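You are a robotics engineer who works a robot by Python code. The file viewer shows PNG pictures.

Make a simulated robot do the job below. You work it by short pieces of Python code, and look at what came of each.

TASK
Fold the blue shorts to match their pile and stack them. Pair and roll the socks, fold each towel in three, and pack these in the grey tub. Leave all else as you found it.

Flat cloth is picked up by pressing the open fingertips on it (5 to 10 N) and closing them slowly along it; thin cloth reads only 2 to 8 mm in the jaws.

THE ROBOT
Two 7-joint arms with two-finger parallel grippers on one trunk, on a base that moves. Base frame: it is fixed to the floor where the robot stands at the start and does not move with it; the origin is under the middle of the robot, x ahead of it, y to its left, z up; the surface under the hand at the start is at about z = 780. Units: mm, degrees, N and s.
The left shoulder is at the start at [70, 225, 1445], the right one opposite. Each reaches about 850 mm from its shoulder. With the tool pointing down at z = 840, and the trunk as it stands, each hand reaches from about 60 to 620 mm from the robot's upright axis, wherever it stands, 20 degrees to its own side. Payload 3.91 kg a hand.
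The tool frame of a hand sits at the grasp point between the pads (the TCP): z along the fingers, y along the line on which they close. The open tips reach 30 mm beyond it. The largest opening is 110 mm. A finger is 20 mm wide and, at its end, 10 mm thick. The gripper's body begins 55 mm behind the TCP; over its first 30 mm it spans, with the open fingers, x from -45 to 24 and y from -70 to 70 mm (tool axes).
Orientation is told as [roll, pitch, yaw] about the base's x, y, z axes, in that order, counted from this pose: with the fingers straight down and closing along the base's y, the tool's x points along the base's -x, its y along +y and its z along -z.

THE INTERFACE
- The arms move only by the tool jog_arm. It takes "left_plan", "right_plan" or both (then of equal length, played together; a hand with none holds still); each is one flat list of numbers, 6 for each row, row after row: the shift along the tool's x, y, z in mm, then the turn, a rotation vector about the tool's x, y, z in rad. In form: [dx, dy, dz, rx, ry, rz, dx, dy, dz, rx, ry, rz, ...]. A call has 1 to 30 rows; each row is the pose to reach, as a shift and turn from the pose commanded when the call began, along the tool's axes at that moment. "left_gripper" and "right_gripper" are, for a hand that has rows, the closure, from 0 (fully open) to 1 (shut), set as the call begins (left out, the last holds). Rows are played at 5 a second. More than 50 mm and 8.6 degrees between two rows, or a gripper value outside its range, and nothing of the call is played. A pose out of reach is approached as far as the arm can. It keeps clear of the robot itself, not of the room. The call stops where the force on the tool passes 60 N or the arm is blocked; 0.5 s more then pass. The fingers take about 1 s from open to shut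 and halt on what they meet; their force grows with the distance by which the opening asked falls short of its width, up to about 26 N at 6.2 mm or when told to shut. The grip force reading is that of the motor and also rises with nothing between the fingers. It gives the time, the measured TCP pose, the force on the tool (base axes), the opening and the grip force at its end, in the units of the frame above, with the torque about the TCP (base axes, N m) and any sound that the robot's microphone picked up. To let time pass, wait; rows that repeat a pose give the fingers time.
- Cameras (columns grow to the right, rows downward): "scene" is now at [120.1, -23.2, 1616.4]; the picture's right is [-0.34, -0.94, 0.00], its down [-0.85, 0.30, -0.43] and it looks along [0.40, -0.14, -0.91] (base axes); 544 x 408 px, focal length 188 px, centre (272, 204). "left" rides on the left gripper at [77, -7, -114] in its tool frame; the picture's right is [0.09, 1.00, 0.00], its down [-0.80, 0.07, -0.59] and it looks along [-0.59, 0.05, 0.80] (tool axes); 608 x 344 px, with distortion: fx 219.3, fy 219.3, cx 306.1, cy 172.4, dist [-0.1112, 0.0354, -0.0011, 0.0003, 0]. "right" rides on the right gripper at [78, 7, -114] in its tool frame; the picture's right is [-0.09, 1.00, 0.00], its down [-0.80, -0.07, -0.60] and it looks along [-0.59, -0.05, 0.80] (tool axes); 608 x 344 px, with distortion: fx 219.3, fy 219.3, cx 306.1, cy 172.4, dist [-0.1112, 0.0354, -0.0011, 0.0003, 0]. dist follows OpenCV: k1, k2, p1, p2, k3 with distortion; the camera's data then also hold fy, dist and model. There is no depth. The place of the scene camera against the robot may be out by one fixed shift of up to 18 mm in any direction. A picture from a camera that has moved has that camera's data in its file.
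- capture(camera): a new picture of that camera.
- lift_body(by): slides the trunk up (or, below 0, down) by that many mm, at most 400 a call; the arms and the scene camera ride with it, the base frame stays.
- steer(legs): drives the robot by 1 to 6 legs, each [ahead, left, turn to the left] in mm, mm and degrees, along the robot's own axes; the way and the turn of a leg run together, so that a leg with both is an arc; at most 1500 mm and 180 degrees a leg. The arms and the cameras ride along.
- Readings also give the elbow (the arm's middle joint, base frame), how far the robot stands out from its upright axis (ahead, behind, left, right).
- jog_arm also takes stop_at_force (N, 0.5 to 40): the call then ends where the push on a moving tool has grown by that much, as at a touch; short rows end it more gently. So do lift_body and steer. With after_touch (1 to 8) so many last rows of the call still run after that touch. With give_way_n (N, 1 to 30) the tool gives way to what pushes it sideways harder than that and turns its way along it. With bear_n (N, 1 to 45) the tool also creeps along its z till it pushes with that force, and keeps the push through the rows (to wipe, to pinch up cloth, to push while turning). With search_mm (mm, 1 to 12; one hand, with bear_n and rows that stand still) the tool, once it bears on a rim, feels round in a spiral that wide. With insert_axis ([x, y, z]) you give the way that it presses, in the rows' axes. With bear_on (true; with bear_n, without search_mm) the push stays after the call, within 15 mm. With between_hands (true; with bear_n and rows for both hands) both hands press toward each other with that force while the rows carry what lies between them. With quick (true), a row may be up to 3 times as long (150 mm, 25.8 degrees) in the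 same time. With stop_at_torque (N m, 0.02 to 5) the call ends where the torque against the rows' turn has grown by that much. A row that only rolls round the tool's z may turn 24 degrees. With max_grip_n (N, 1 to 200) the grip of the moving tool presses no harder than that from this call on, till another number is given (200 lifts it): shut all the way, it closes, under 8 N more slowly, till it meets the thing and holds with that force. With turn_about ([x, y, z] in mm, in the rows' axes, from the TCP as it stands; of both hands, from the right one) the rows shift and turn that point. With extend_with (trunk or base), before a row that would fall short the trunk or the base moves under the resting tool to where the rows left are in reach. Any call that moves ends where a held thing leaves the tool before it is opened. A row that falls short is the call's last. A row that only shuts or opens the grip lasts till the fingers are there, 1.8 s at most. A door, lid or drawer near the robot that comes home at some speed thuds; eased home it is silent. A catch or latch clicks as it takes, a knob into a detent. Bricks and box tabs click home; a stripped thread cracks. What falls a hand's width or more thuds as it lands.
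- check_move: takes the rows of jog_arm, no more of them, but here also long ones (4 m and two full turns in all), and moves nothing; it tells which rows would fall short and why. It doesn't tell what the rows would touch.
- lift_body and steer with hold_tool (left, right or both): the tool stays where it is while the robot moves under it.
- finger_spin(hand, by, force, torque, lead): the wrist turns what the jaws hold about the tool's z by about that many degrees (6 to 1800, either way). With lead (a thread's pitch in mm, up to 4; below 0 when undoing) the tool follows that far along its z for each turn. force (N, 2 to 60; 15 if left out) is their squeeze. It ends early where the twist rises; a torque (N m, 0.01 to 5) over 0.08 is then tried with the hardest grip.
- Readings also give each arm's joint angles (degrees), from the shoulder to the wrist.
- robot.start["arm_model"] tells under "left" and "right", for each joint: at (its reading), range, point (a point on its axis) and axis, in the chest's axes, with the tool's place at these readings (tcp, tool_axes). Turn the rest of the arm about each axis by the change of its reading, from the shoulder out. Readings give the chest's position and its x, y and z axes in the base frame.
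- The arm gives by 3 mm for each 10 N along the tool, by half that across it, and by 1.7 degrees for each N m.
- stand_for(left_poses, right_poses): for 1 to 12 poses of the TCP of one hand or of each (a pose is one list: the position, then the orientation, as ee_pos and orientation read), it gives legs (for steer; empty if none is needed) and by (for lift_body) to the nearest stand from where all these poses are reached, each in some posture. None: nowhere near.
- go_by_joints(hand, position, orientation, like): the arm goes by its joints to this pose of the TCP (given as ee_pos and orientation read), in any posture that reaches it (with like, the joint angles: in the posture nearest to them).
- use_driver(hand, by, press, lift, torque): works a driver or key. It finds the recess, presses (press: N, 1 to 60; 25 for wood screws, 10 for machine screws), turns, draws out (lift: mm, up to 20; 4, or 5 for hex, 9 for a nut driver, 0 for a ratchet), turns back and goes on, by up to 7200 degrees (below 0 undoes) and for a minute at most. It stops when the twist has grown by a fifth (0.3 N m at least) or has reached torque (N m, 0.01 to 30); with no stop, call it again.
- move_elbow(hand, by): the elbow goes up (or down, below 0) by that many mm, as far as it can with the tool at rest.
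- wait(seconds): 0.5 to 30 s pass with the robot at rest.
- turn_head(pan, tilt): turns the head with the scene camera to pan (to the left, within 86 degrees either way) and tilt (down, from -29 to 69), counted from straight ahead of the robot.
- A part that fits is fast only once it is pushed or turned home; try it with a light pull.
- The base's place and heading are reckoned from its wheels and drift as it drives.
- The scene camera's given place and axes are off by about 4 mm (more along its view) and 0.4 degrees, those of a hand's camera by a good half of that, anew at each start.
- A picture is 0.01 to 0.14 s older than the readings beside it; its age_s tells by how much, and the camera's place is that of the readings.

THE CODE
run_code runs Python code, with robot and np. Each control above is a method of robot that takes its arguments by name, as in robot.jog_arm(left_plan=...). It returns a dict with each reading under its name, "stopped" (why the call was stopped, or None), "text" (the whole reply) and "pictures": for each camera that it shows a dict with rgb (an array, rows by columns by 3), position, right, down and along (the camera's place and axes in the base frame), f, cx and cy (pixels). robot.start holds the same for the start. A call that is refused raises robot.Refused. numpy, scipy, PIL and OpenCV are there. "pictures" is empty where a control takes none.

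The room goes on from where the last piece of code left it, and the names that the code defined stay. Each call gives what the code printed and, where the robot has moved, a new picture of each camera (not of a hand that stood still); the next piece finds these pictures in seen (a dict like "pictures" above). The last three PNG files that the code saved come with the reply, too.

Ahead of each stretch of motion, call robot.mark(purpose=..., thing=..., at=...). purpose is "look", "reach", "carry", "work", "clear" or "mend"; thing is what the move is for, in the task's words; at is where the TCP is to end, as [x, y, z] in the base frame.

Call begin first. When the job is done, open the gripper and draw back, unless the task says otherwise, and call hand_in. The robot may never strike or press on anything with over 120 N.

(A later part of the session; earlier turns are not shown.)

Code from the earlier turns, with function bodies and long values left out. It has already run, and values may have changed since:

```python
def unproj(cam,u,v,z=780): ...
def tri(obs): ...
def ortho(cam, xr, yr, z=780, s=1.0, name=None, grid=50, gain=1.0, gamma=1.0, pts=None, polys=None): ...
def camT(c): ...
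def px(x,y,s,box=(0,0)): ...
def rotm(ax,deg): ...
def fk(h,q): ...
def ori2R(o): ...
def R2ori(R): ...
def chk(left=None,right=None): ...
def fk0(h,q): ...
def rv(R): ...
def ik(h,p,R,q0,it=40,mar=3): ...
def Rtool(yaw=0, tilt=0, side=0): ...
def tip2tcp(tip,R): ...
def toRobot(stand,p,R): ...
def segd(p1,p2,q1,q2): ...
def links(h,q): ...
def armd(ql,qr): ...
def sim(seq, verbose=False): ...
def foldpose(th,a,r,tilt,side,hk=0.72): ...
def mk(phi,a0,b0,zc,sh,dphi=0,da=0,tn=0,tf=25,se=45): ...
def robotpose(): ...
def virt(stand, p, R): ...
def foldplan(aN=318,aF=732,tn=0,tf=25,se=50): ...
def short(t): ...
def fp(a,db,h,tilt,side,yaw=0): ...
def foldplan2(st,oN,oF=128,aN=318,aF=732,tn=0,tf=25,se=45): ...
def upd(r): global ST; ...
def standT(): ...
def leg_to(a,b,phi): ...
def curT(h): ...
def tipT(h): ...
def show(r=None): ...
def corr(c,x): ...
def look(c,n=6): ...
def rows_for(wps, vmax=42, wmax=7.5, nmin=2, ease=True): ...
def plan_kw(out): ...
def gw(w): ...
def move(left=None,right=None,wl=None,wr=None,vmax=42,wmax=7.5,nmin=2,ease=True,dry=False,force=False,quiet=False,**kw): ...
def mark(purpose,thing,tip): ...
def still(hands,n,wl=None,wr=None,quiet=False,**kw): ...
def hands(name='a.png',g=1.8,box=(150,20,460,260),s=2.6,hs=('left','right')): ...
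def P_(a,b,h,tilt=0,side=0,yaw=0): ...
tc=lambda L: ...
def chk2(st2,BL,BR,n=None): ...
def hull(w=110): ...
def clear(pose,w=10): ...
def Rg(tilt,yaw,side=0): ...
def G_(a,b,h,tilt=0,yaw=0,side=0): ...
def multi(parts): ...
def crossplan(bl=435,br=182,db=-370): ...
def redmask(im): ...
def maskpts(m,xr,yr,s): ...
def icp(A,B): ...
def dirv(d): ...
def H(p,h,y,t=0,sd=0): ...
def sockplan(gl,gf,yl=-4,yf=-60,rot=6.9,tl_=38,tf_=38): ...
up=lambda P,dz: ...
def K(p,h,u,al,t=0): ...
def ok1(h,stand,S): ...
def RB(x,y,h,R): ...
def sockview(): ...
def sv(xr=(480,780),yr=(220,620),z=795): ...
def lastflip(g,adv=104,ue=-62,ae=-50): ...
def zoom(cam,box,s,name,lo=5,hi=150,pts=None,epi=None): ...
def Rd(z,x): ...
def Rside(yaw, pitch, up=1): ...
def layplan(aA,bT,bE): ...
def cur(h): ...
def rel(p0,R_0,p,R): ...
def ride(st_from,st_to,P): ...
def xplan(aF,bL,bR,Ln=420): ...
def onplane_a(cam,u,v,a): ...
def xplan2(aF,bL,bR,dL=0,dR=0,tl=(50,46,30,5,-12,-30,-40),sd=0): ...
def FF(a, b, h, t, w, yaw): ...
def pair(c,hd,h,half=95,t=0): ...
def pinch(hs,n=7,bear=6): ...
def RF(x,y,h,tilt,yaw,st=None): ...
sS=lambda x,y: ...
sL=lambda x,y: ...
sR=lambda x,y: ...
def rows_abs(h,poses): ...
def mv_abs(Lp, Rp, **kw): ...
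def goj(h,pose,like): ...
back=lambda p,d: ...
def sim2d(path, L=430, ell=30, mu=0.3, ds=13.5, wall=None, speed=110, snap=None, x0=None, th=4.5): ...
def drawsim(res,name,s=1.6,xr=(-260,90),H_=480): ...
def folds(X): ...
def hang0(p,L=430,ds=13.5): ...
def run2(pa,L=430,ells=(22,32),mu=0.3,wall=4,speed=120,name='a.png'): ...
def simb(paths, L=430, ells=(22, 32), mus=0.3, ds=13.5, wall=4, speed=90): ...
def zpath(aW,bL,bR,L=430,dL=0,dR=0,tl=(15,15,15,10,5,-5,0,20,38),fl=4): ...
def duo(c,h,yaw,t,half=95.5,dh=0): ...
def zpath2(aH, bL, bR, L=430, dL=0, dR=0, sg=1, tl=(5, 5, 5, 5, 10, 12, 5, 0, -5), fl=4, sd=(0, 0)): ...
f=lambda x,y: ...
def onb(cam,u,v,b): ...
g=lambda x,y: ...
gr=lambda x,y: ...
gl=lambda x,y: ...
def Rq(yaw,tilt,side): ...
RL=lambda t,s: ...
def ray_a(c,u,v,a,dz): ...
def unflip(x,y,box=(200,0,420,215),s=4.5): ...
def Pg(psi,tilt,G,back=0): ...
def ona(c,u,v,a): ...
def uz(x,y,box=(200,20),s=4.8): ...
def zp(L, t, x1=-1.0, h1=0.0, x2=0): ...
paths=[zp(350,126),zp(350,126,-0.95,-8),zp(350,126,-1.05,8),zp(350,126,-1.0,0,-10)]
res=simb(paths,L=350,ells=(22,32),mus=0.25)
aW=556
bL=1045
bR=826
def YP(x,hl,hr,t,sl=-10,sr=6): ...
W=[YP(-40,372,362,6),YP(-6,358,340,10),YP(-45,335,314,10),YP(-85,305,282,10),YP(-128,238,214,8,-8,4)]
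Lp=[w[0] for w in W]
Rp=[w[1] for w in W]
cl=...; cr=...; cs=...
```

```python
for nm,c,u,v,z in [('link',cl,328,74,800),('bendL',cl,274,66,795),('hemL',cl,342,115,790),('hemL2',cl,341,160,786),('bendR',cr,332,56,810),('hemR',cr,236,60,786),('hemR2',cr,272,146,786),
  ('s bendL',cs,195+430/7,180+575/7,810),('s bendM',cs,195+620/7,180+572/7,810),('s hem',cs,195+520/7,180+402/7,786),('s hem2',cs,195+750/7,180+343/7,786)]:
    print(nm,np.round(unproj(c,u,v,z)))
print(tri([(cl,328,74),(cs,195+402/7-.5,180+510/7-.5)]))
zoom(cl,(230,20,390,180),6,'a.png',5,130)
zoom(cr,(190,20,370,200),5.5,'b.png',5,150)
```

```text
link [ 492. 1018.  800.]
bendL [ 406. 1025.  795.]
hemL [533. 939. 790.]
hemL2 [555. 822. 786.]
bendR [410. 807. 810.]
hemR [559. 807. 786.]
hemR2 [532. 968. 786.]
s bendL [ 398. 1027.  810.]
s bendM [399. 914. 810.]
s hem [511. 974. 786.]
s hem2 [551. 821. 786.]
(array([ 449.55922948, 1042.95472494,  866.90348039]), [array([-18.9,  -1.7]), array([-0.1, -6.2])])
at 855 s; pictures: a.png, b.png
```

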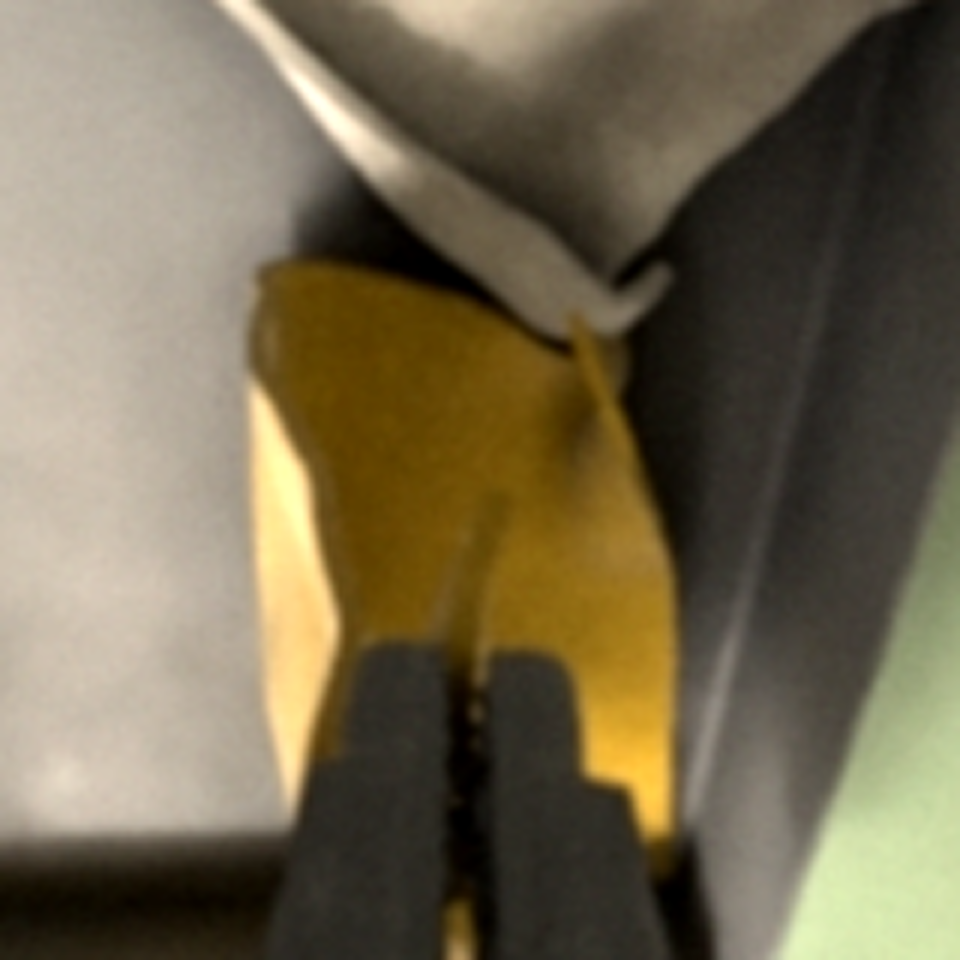

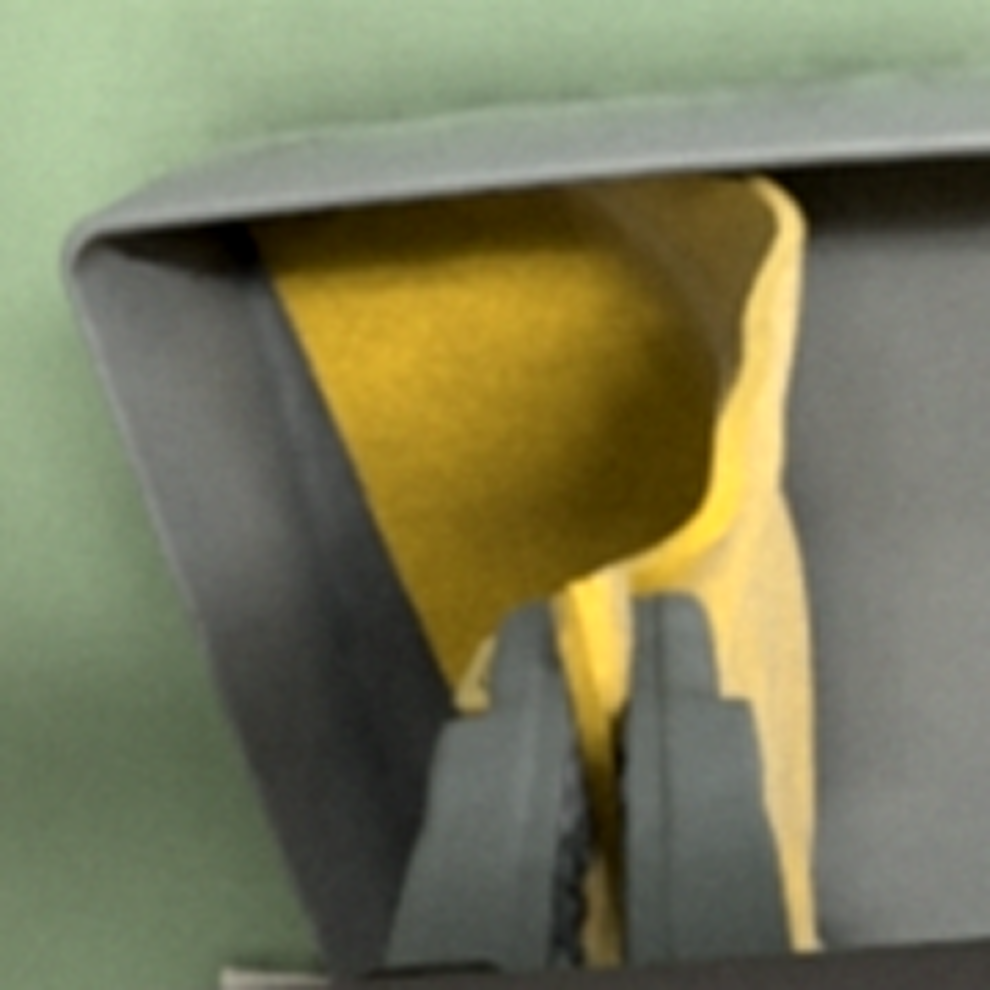

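```python
aL,aR=532,549
def YP(x,hl,hr,t,sl=-6,sr=2,bl=1045,br=826): return G_(aL+x,bl,hl,t,-90,sl),G_(aR+x,br,hr,t,90,sr)
W=[YP(-108,226,220,5),YP(-84,198,194,3),YP(-2,130,128,-4,-4,0),YP(5,106,104,0,-4,0)]
Lp=[w[0] for w in W];Rp=[w[1] for w in W]
if move(left=Lp,right=Rp,dry=True):
    mark('work','yellow towel',Rp[-1][0])
    r=move(left=Lp,right=Rp,vmax=16)
    cs=look('scene',8);cl=look('left',8);cr=look('right',8)
    zoom(cs,(195,180,345,285),7,'a.png',5,190)
    hands('b.png',1.7,(150,0,460,220),2.5)
```

```text
rows 6 every row is in reach
t 858.0 stand [ 1.1810e+02  9.6520e+02 -4.0000e-01  1.4397e+03]
 left tip [ 537.4 1045.3  885.5] ori [  0.1  -4.  -89.6] F [-1.4 -0.2 -1.2] w 3.1 gf 26.2 q [  72   23 -118   86  -50  -12   62]
 right tip [554.7 825.6 882.2] ori [ 0.1  0.2 90.2] F [ 1.7  0.1 -3.1] w 5.3 gf 25.7 q [  76   24 -124   84  -50   -9   60]
 left joints allow a turn about the tool's z of: [250.0, -290.0] | right joints allow a turn about the tool's z of: [130.0, -240.0] | stops so far: 1
at 858 s; pictures: scene, right, left, a.png, b.png
```

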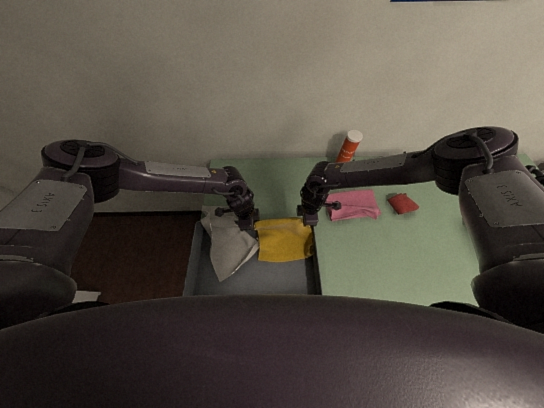

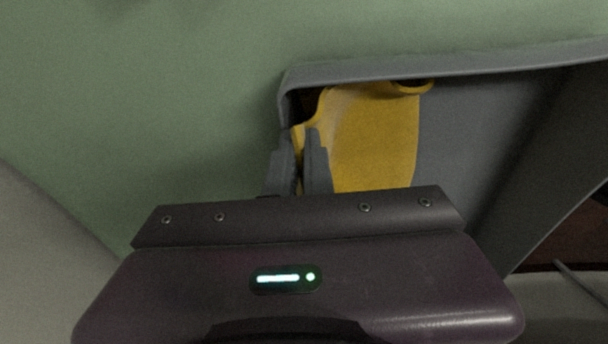

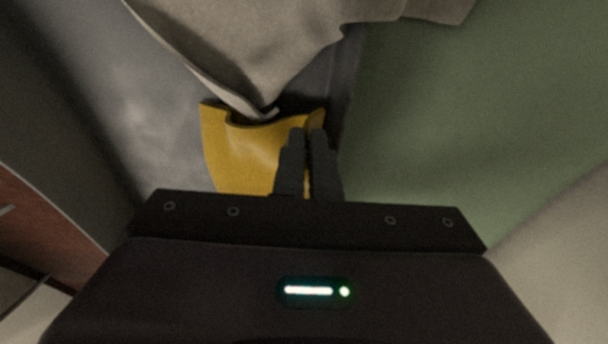

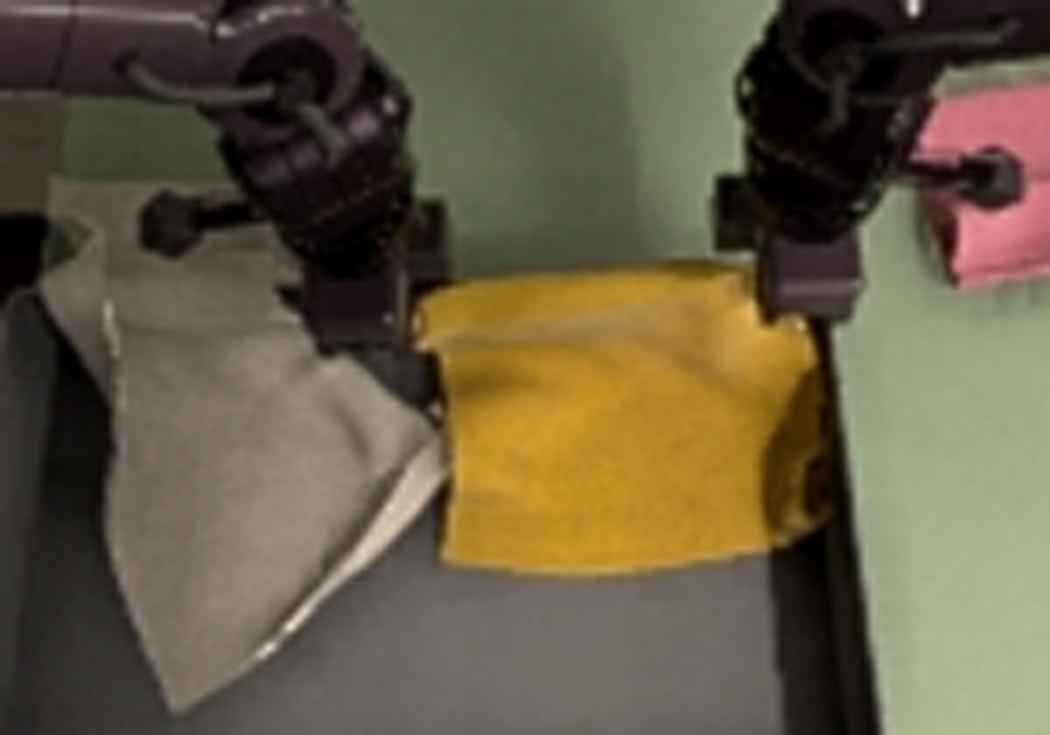

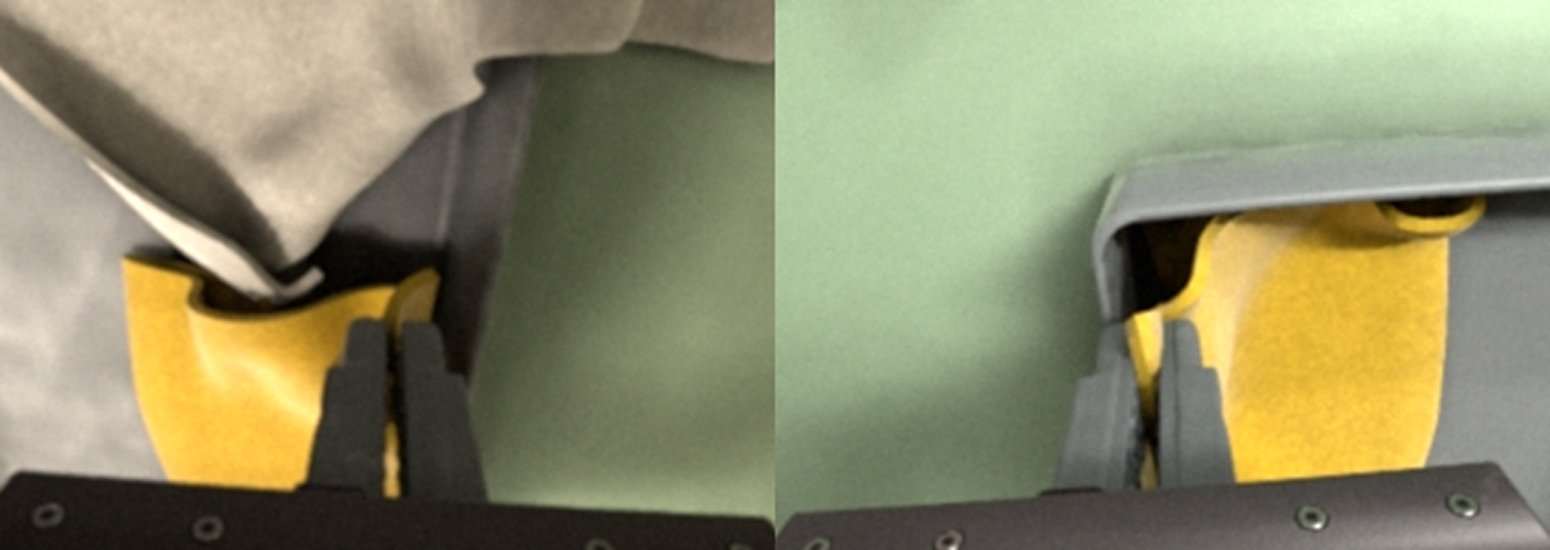

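```python
for nm,c,u,v,z in [('foldL',cl,200,102,788),('foldL2',cl,212,180,790),('link',cl,258,119,795),('foldR',cr,419,97,790),('foldR2',cr,413,180,790),
  ('s foldL',cs,195+443/7-.5,180+562/7-.5,790),('s foldM',cs,195+600/7-.5,180+574/7-.5,790),('s foldR',cs,195+780/7-.5,180+548/7-.5,790)]:
    print(nm,np.round(unproj(c,u,v,z)))
zoom(cl,(180,70,360,200),6,'a.png',5,150)
zoom(cr,(270,60,450,200),6,'b.png',5,150)
ortho(cs,(340,620),(760,1120),790,3,'c.png',50,1.4)
```

```text
foldL [ 416. 1026.  788.]
foldL2 [409. 905. 790.]
link [ 484. 1013.  795.]
foldR [423. 831. 790.]
foldR2 [408. 951. 790.]
s foldL [ 412. 1023.  790.]
s foldM [404. 927. 790.]
s foldR [419. 816. 790.]
at 858 s; pictures: a.png, b.png, c.png
```

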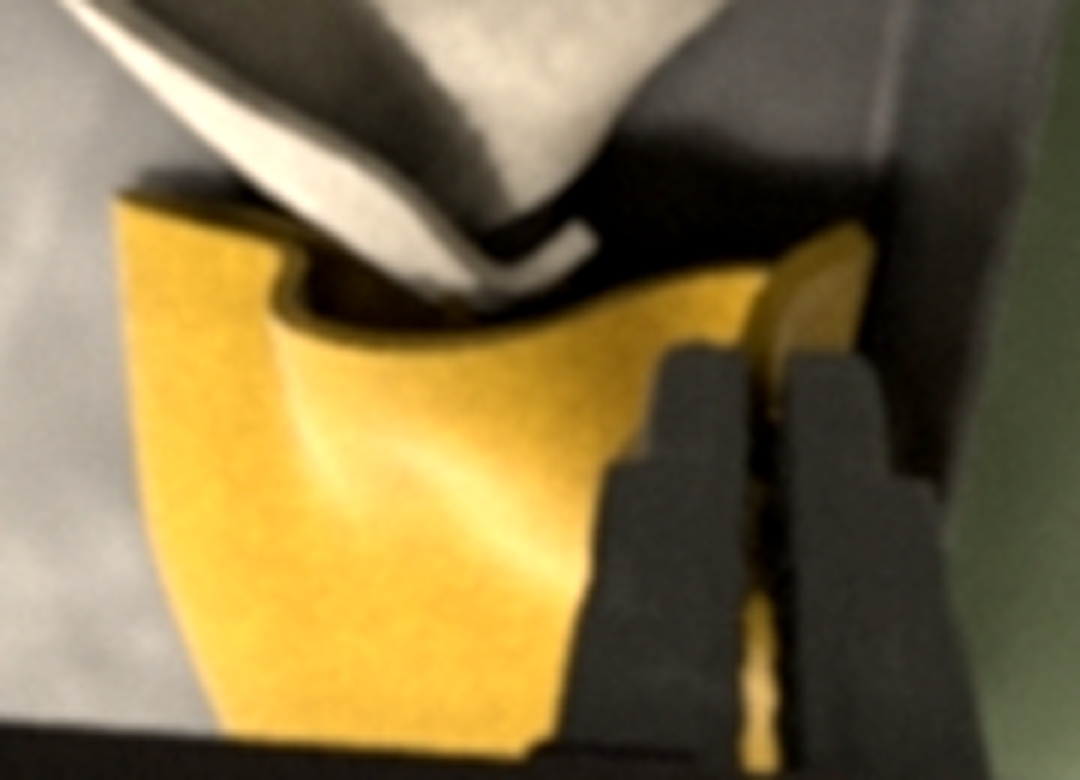

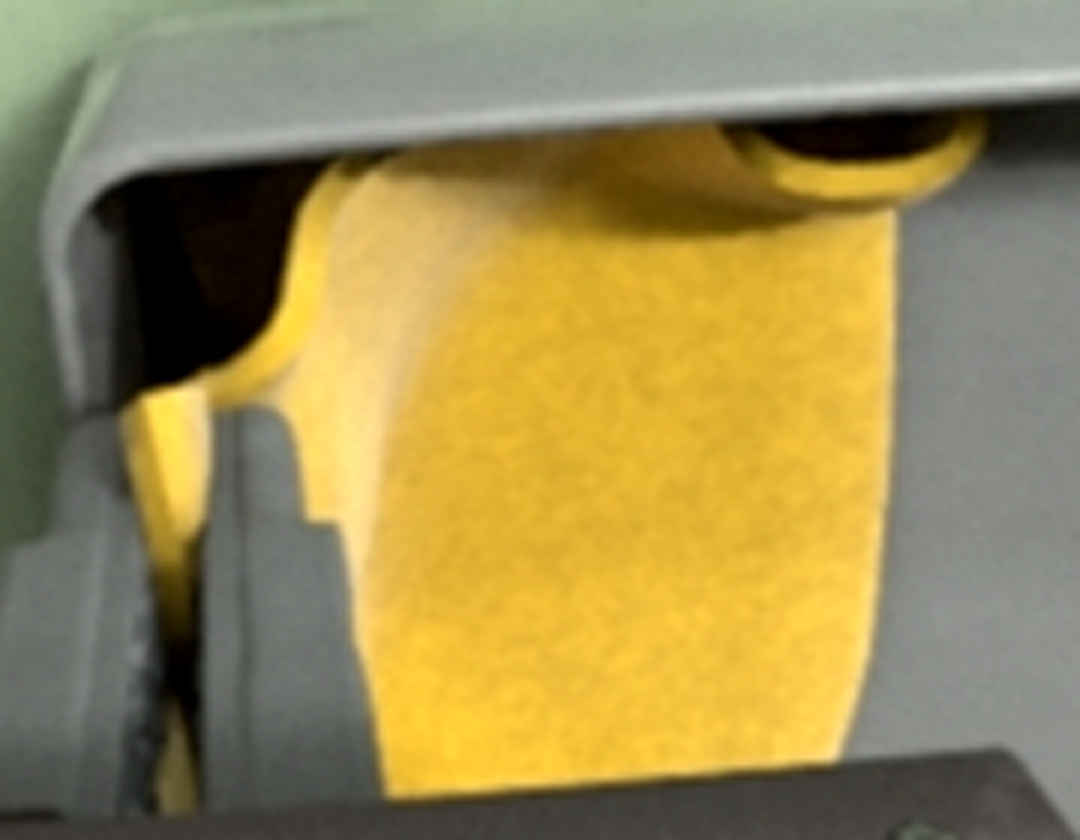

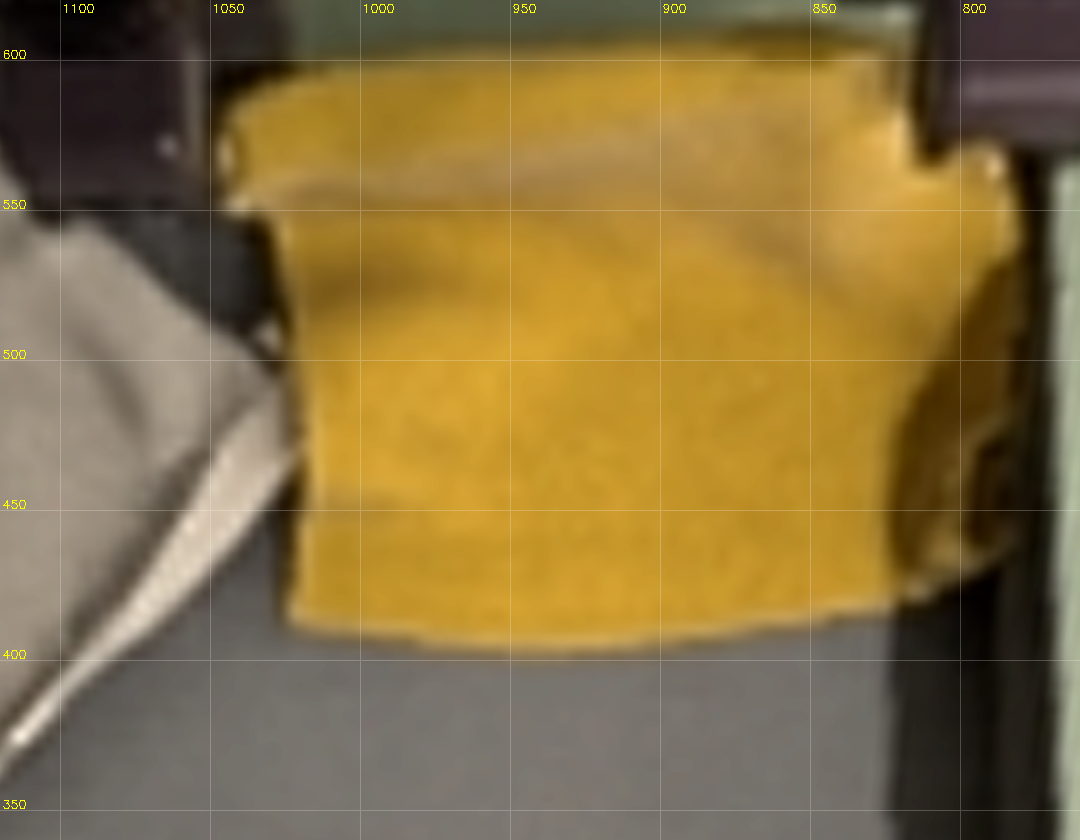

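```python
Lp=[G_(528,1112,100,0,-90,-4)];Rp=[G_(542,894,108,0,90,0)]
mark('work','yellow towel',Rp[-1][0])
r=move(left=Lp,right=Rp,vmax=14)
cs=look('scene',8);cl=look('left',8);cr=look('right',8)
ortho(cs,(340,620),(760,1180),790,2.5,'a.png',50,1.4)
hands('b.png',1.7,(150,0,460,220),2.5)
```

```text
t 860.1 stand [ 1.1810e+02  9.6520e+02 -4.0000e-01  1.4382e+03]
 left tip [ 528.2 1112.1  878.5] ori [  0.1  -4.1 -90.1] F [-0.6 -1.2 -1.7] w 3.1 gf 26.0 q [  74   33 -122   91  -46  -12   56]
 right tip [542.1 894.9 888. ] ori [ 0.1  0.2 89.8] F [ 2.   0.9 -1.4] w 5.3 gf 26.1 q [  74   16 -119   82  -55  -10   66]
 left joints allow a turn about the tool's z of: [240.0, -130.0] | right joints allow a turn about the tool's z of: [290.0, -250.0] | stops so far: 1
at 860 s; pictures: scene, right, left, a.png, b.png
```

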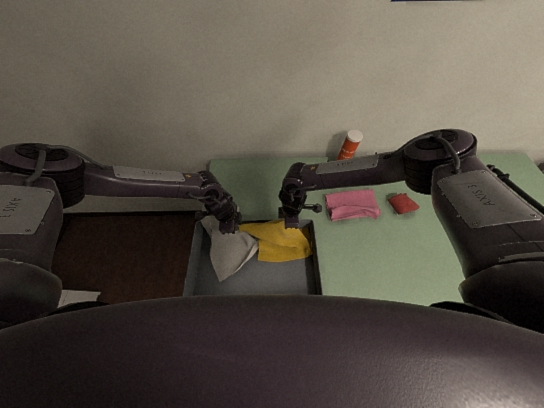

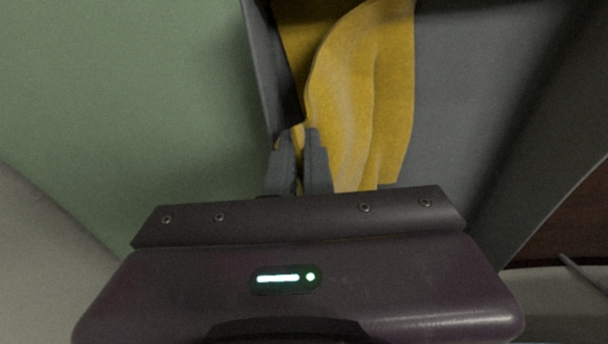

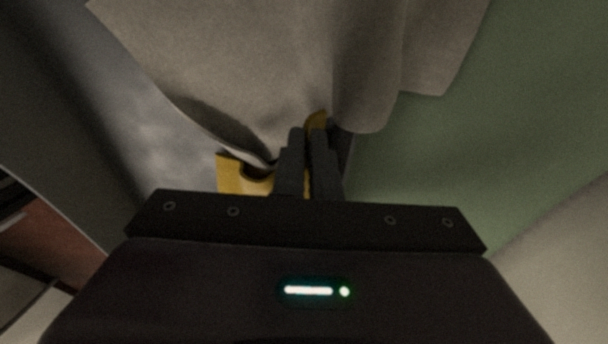

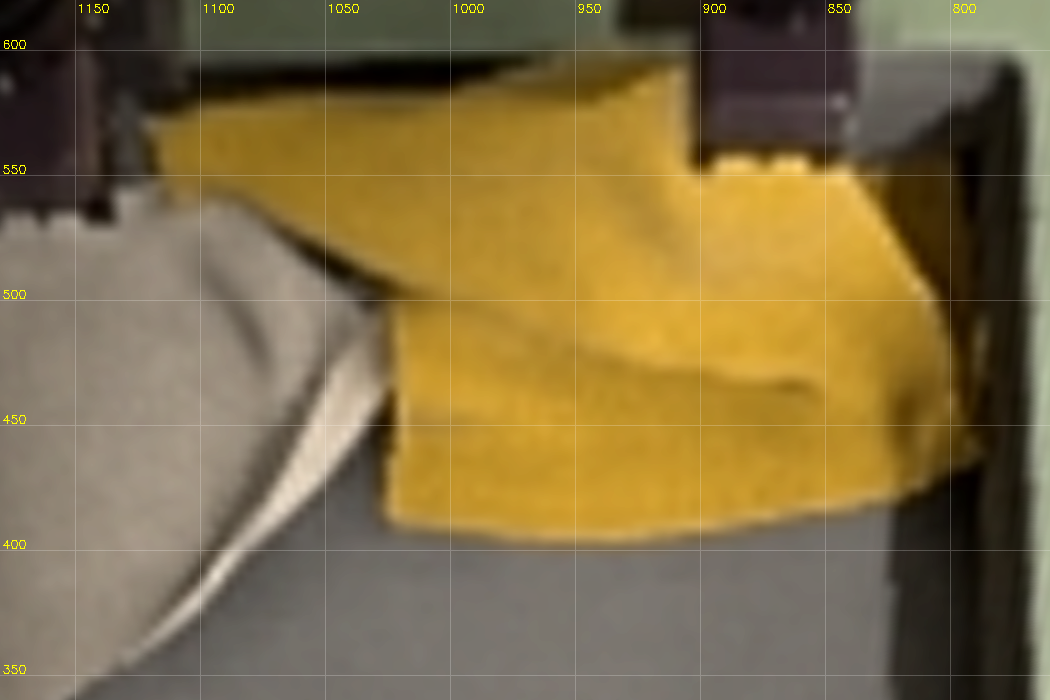

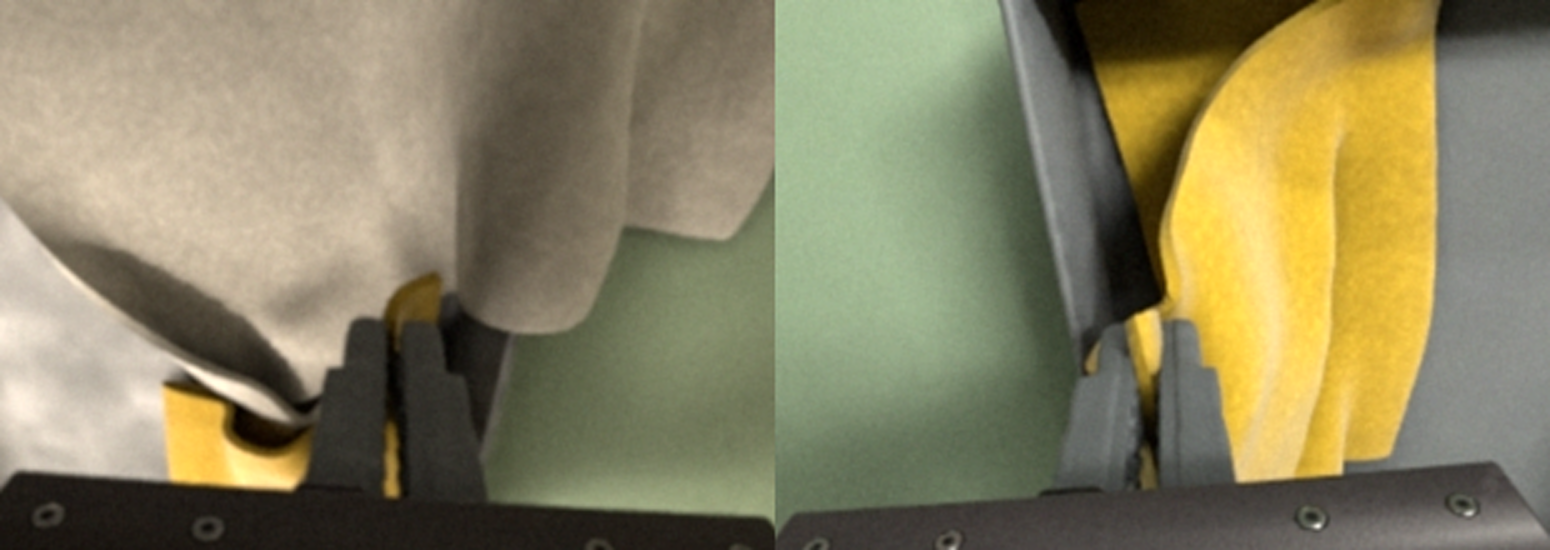

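```python
Lp=[G_(500,1090,230,3,-90,-6),G_(520,1082,340,6,-90,-10),G_(575,1080,392,10,-90,-12)]
Rp=[G_(500,873,230,3,90,2),G_(520,864,340,6,90,6),G_(560,863,392,10,90,8)]
if move(left=Lp,right=Rp,dry=True):
    mark('mend','yellow towel',Rp[-1][0])
    r=move(left=Lp,right=Rp,vmax=26)
    cs=look('scene',8);cl=look('left',8);cr=look('right',8)
    zoom(cs,(195,160,345,285),7,'a.png',5,190)
    hands('b.png',1.7,(150,0,460,220),2.5)
```

```text
rows 9 every row is in reach
t 863.7 stand [ 1.1810e+02  9.6520e+02 -5.0000e-01  1.4388e+03]
 left tip [ 575.8 1080.3 1171.1] ori [  9.8 -11.6 -92.2] F [-1.5 -0.1 -1.8] w 3.1 gf 25.8 q [ 105   48 -104  118  -68    2   70]
 right tip [ 559.4  860.5 1170.7] ori [-10.2  -8.3  91.2] F [ 1.5  1.2 -3.5] w 5.3 gf 25.6 q [ 105   42 -103  120  -71    0   77]
 left joints allow a turn about the tool's z of: [250.0, -100.0] | right joints allow a turn about the tool's z of: [100.0, -260.0] | stops so far: 1
at 866 s; pictures: scene, right, left, a.png, b.png
```

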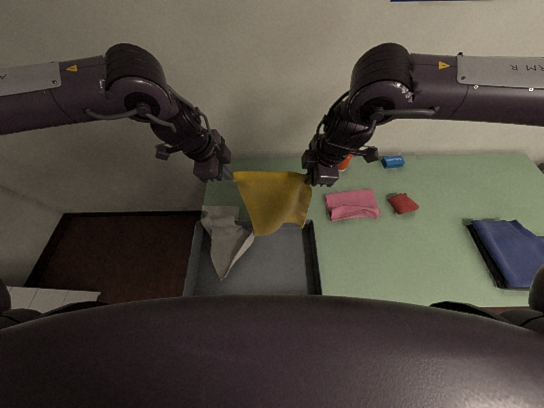

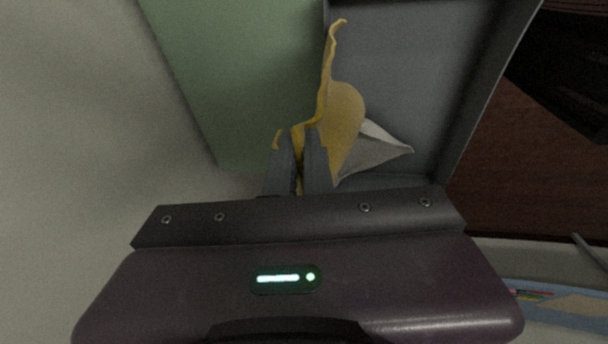

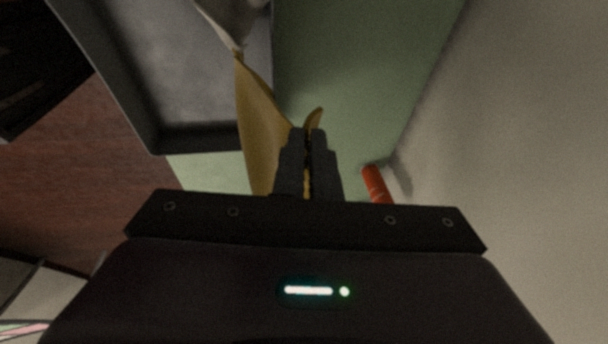

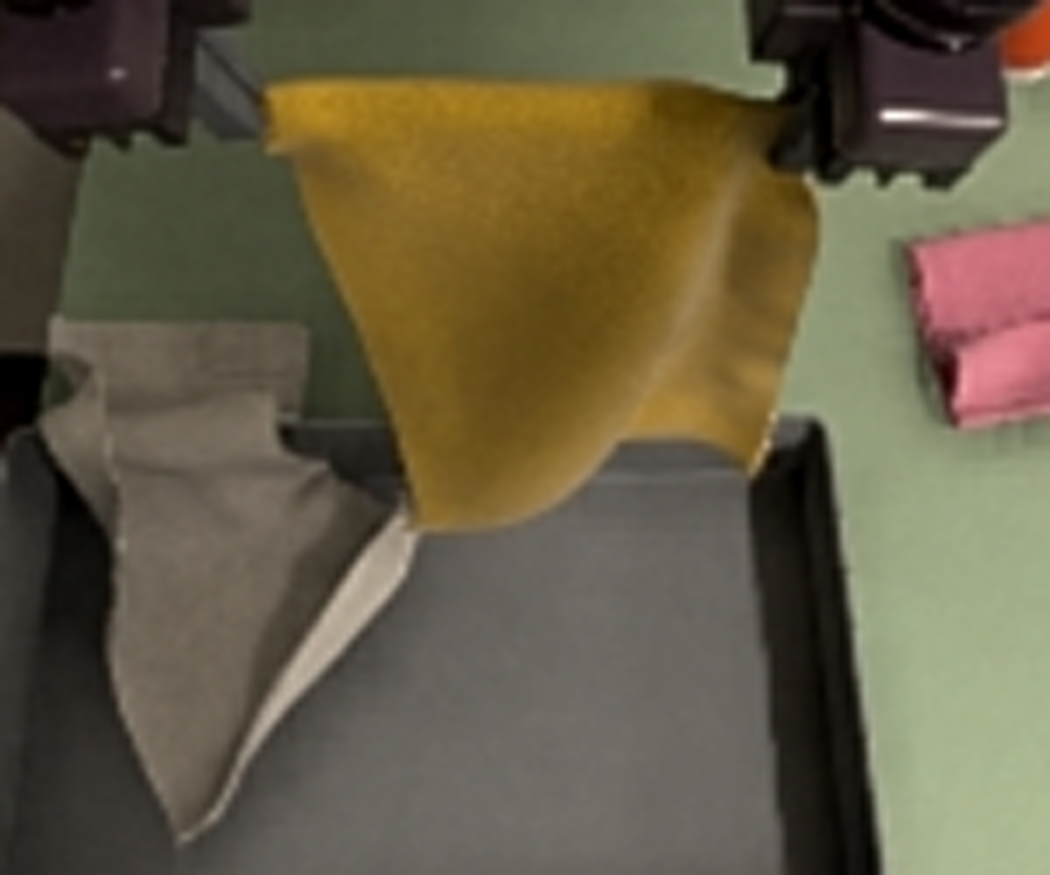

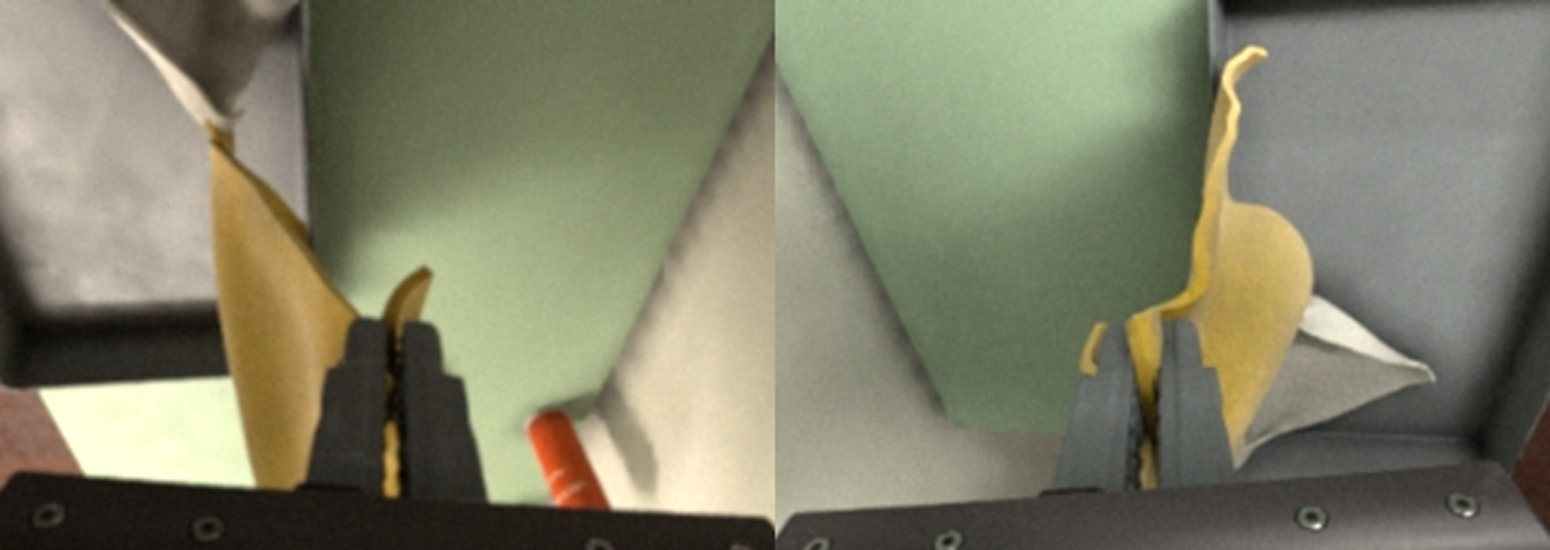

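```python
print('link',tri([(cs,253.1,234.1),(cl,237,52)]))
Lp=[G_(585,1150,432,12,-90,-14)];Rp=[G_(562,934,425,12,90,10)]
if move(left=Lp,right=Rp,dry=True):
    mark('mend','yellow towel',Rp[-1][0])
    r=move(left=Lp,right=Rp,vmax=20)
    cs=look('scene',8);cl=look('left',8);cr=look('right',8)
    zoom(cs,(175,140,335,290),6.5,'a.png',5,190)
    hands('b.png',1.7,(150,0,460,220),2.5)
```

```text
link (array([ 498.77481194, 1038.10743154,  874.94005307]), [array([ 0.3, -0.3]), array([-0.7, -0.7])])
rows 3 every row is in reach
t 867.9 stand [ 1.181e+02  9.652e+02 -5.000e-01  1.438e+03]
 left tip [ 584.9 1150.6 1210.8] ori [ 12.7 -13.8 -93. ] F [ 0.5 -3.6 -2.8] w 3.1 gf 26.0 q [ 110   63 -102  120  -72    7   58]
 right tip [ 561.6  935.5 1203.7] ori [-11.9  -9.6  92.2] F [ 2.6  0.7 -2.2] w 5.3 gf 25.8 q [ 110   30 -102  116  -70    4   86]
 left joints allow a turn about the tool's z of: [230.0, -110.0] | right joints allow a turn about the tool's z of: [90.0, -270.0] | stops so far: 1
at 871 s; pictures: scene, right, left, a.png, b.png
```

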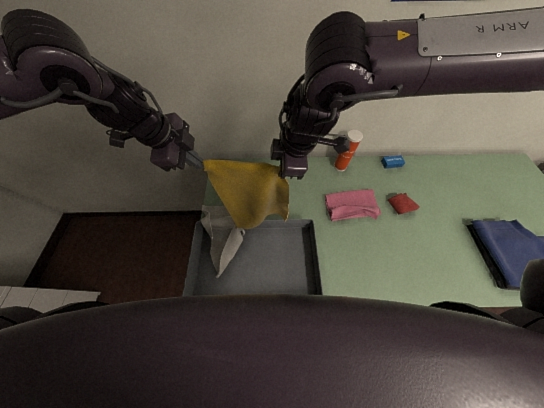

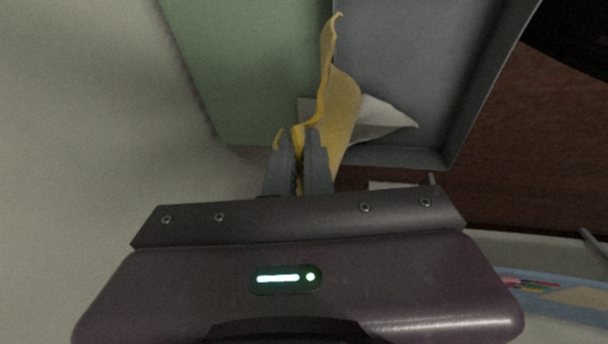

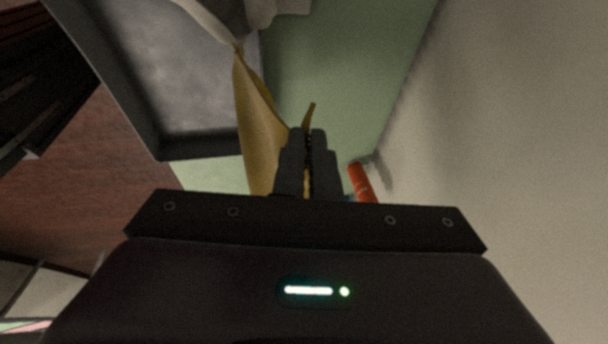

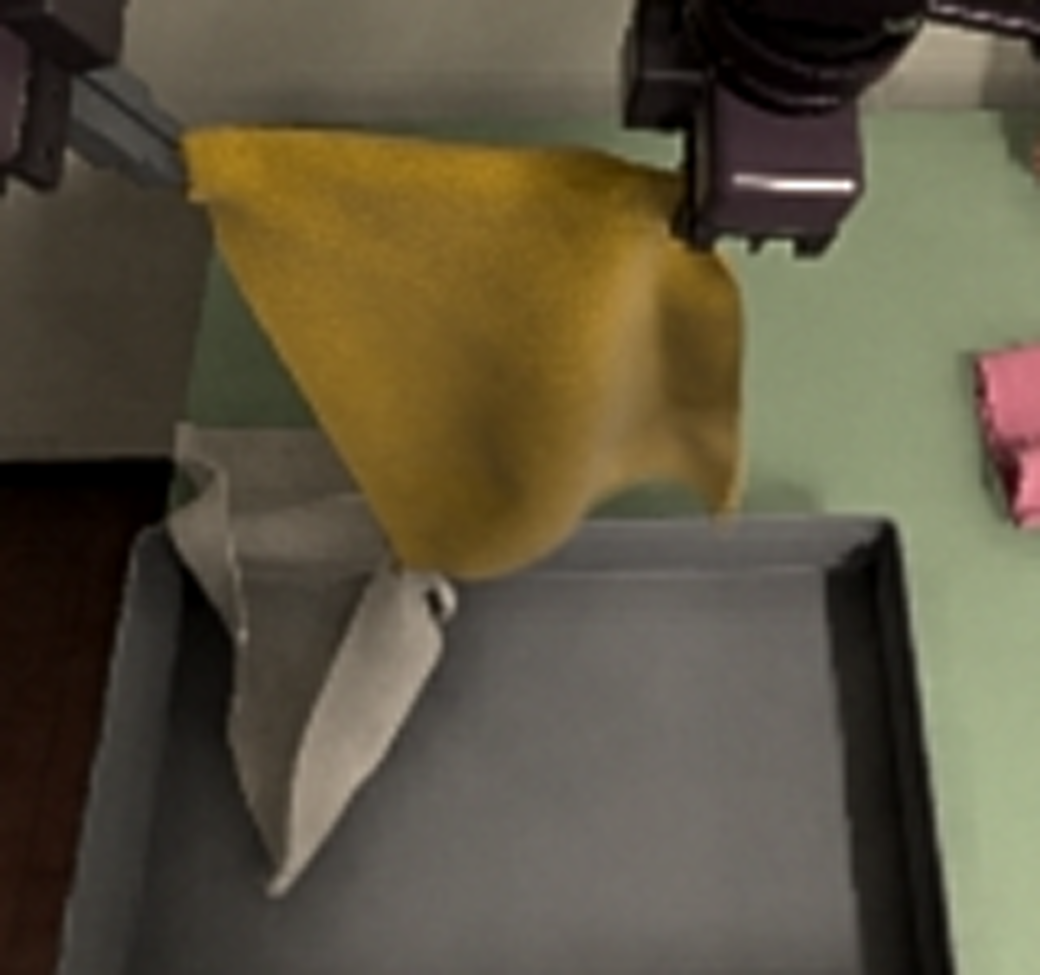

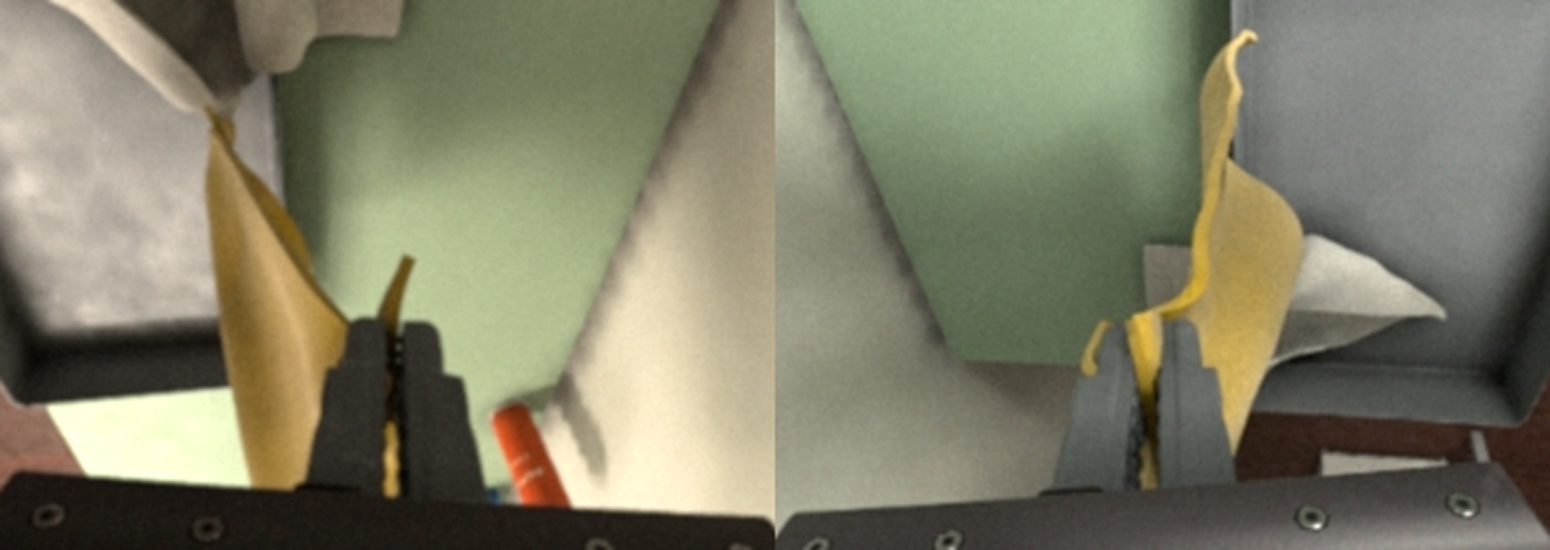

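```python
print('link',tri([(cs,236.3,226.7),(cl,235,47)]))
Lp=[G_(575,1112,368,10,-90,-12),G_(545,1085,335,10,-90,-10),G_(490,1070,305,10,-90,-10),G_(445,1055,272,8,-90,-8),G_(415,1042,234,6,-90,-8)]
Rp=[G_(535,897,366,10,90,8),G_(505,870,340,10,90,6),G_(465,854,312,10,90,6),G_(432,839,278,8,90,5),G_(408,826,238,6,90,4)]
if move(left=Lp,right=Rp,dry=True):
    mark('work','yellow towel',Rp[-1][0])
    r=move(left=Lp,right=Rp,vmax=20)
    cs=look('scene',8);cl=look('left',8);cr=look('right',8)
    zoom(cs,(195,180,345,285),7,'a.png',5,190)
    hands('b.png',1.7,(150,0,460,220),2.5)
```

```text
link (array([ 517.7920902 , 1104.81179041,  906.46122809]), [array([0., 0.]), array([-0.,  0.])])
rows 9 every row is in reach
t 875.0 stand [ 1.1810e+02  9.6520e+02 -4.0000e-01  1.4393e+03]
 left tip [ 414.5 1040.1 1013.9] ori [  6.   -8.3 -90.9] F [ 0.3 -0.2 -1.8] w 3.1 gf 25.8 q [  83   37 -116  129  -60  -29   85]
 right tip [ 409.5  825.1 1016.3] ori [-6.5 -4.2 90.5] F [ 2.6 -0.6 -0.5] w 5.3 gf 26.3 q [  90   44 -124  134  -58  -29   81]
 left joints allow a turn about the tool's z of: [270.0, -90.0] | right joints allow a turn about the tool's z of: [90.0, -260.0] | stops so far: 1
at 876 s; pictures: scene, right, left, a.png, b.png
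```

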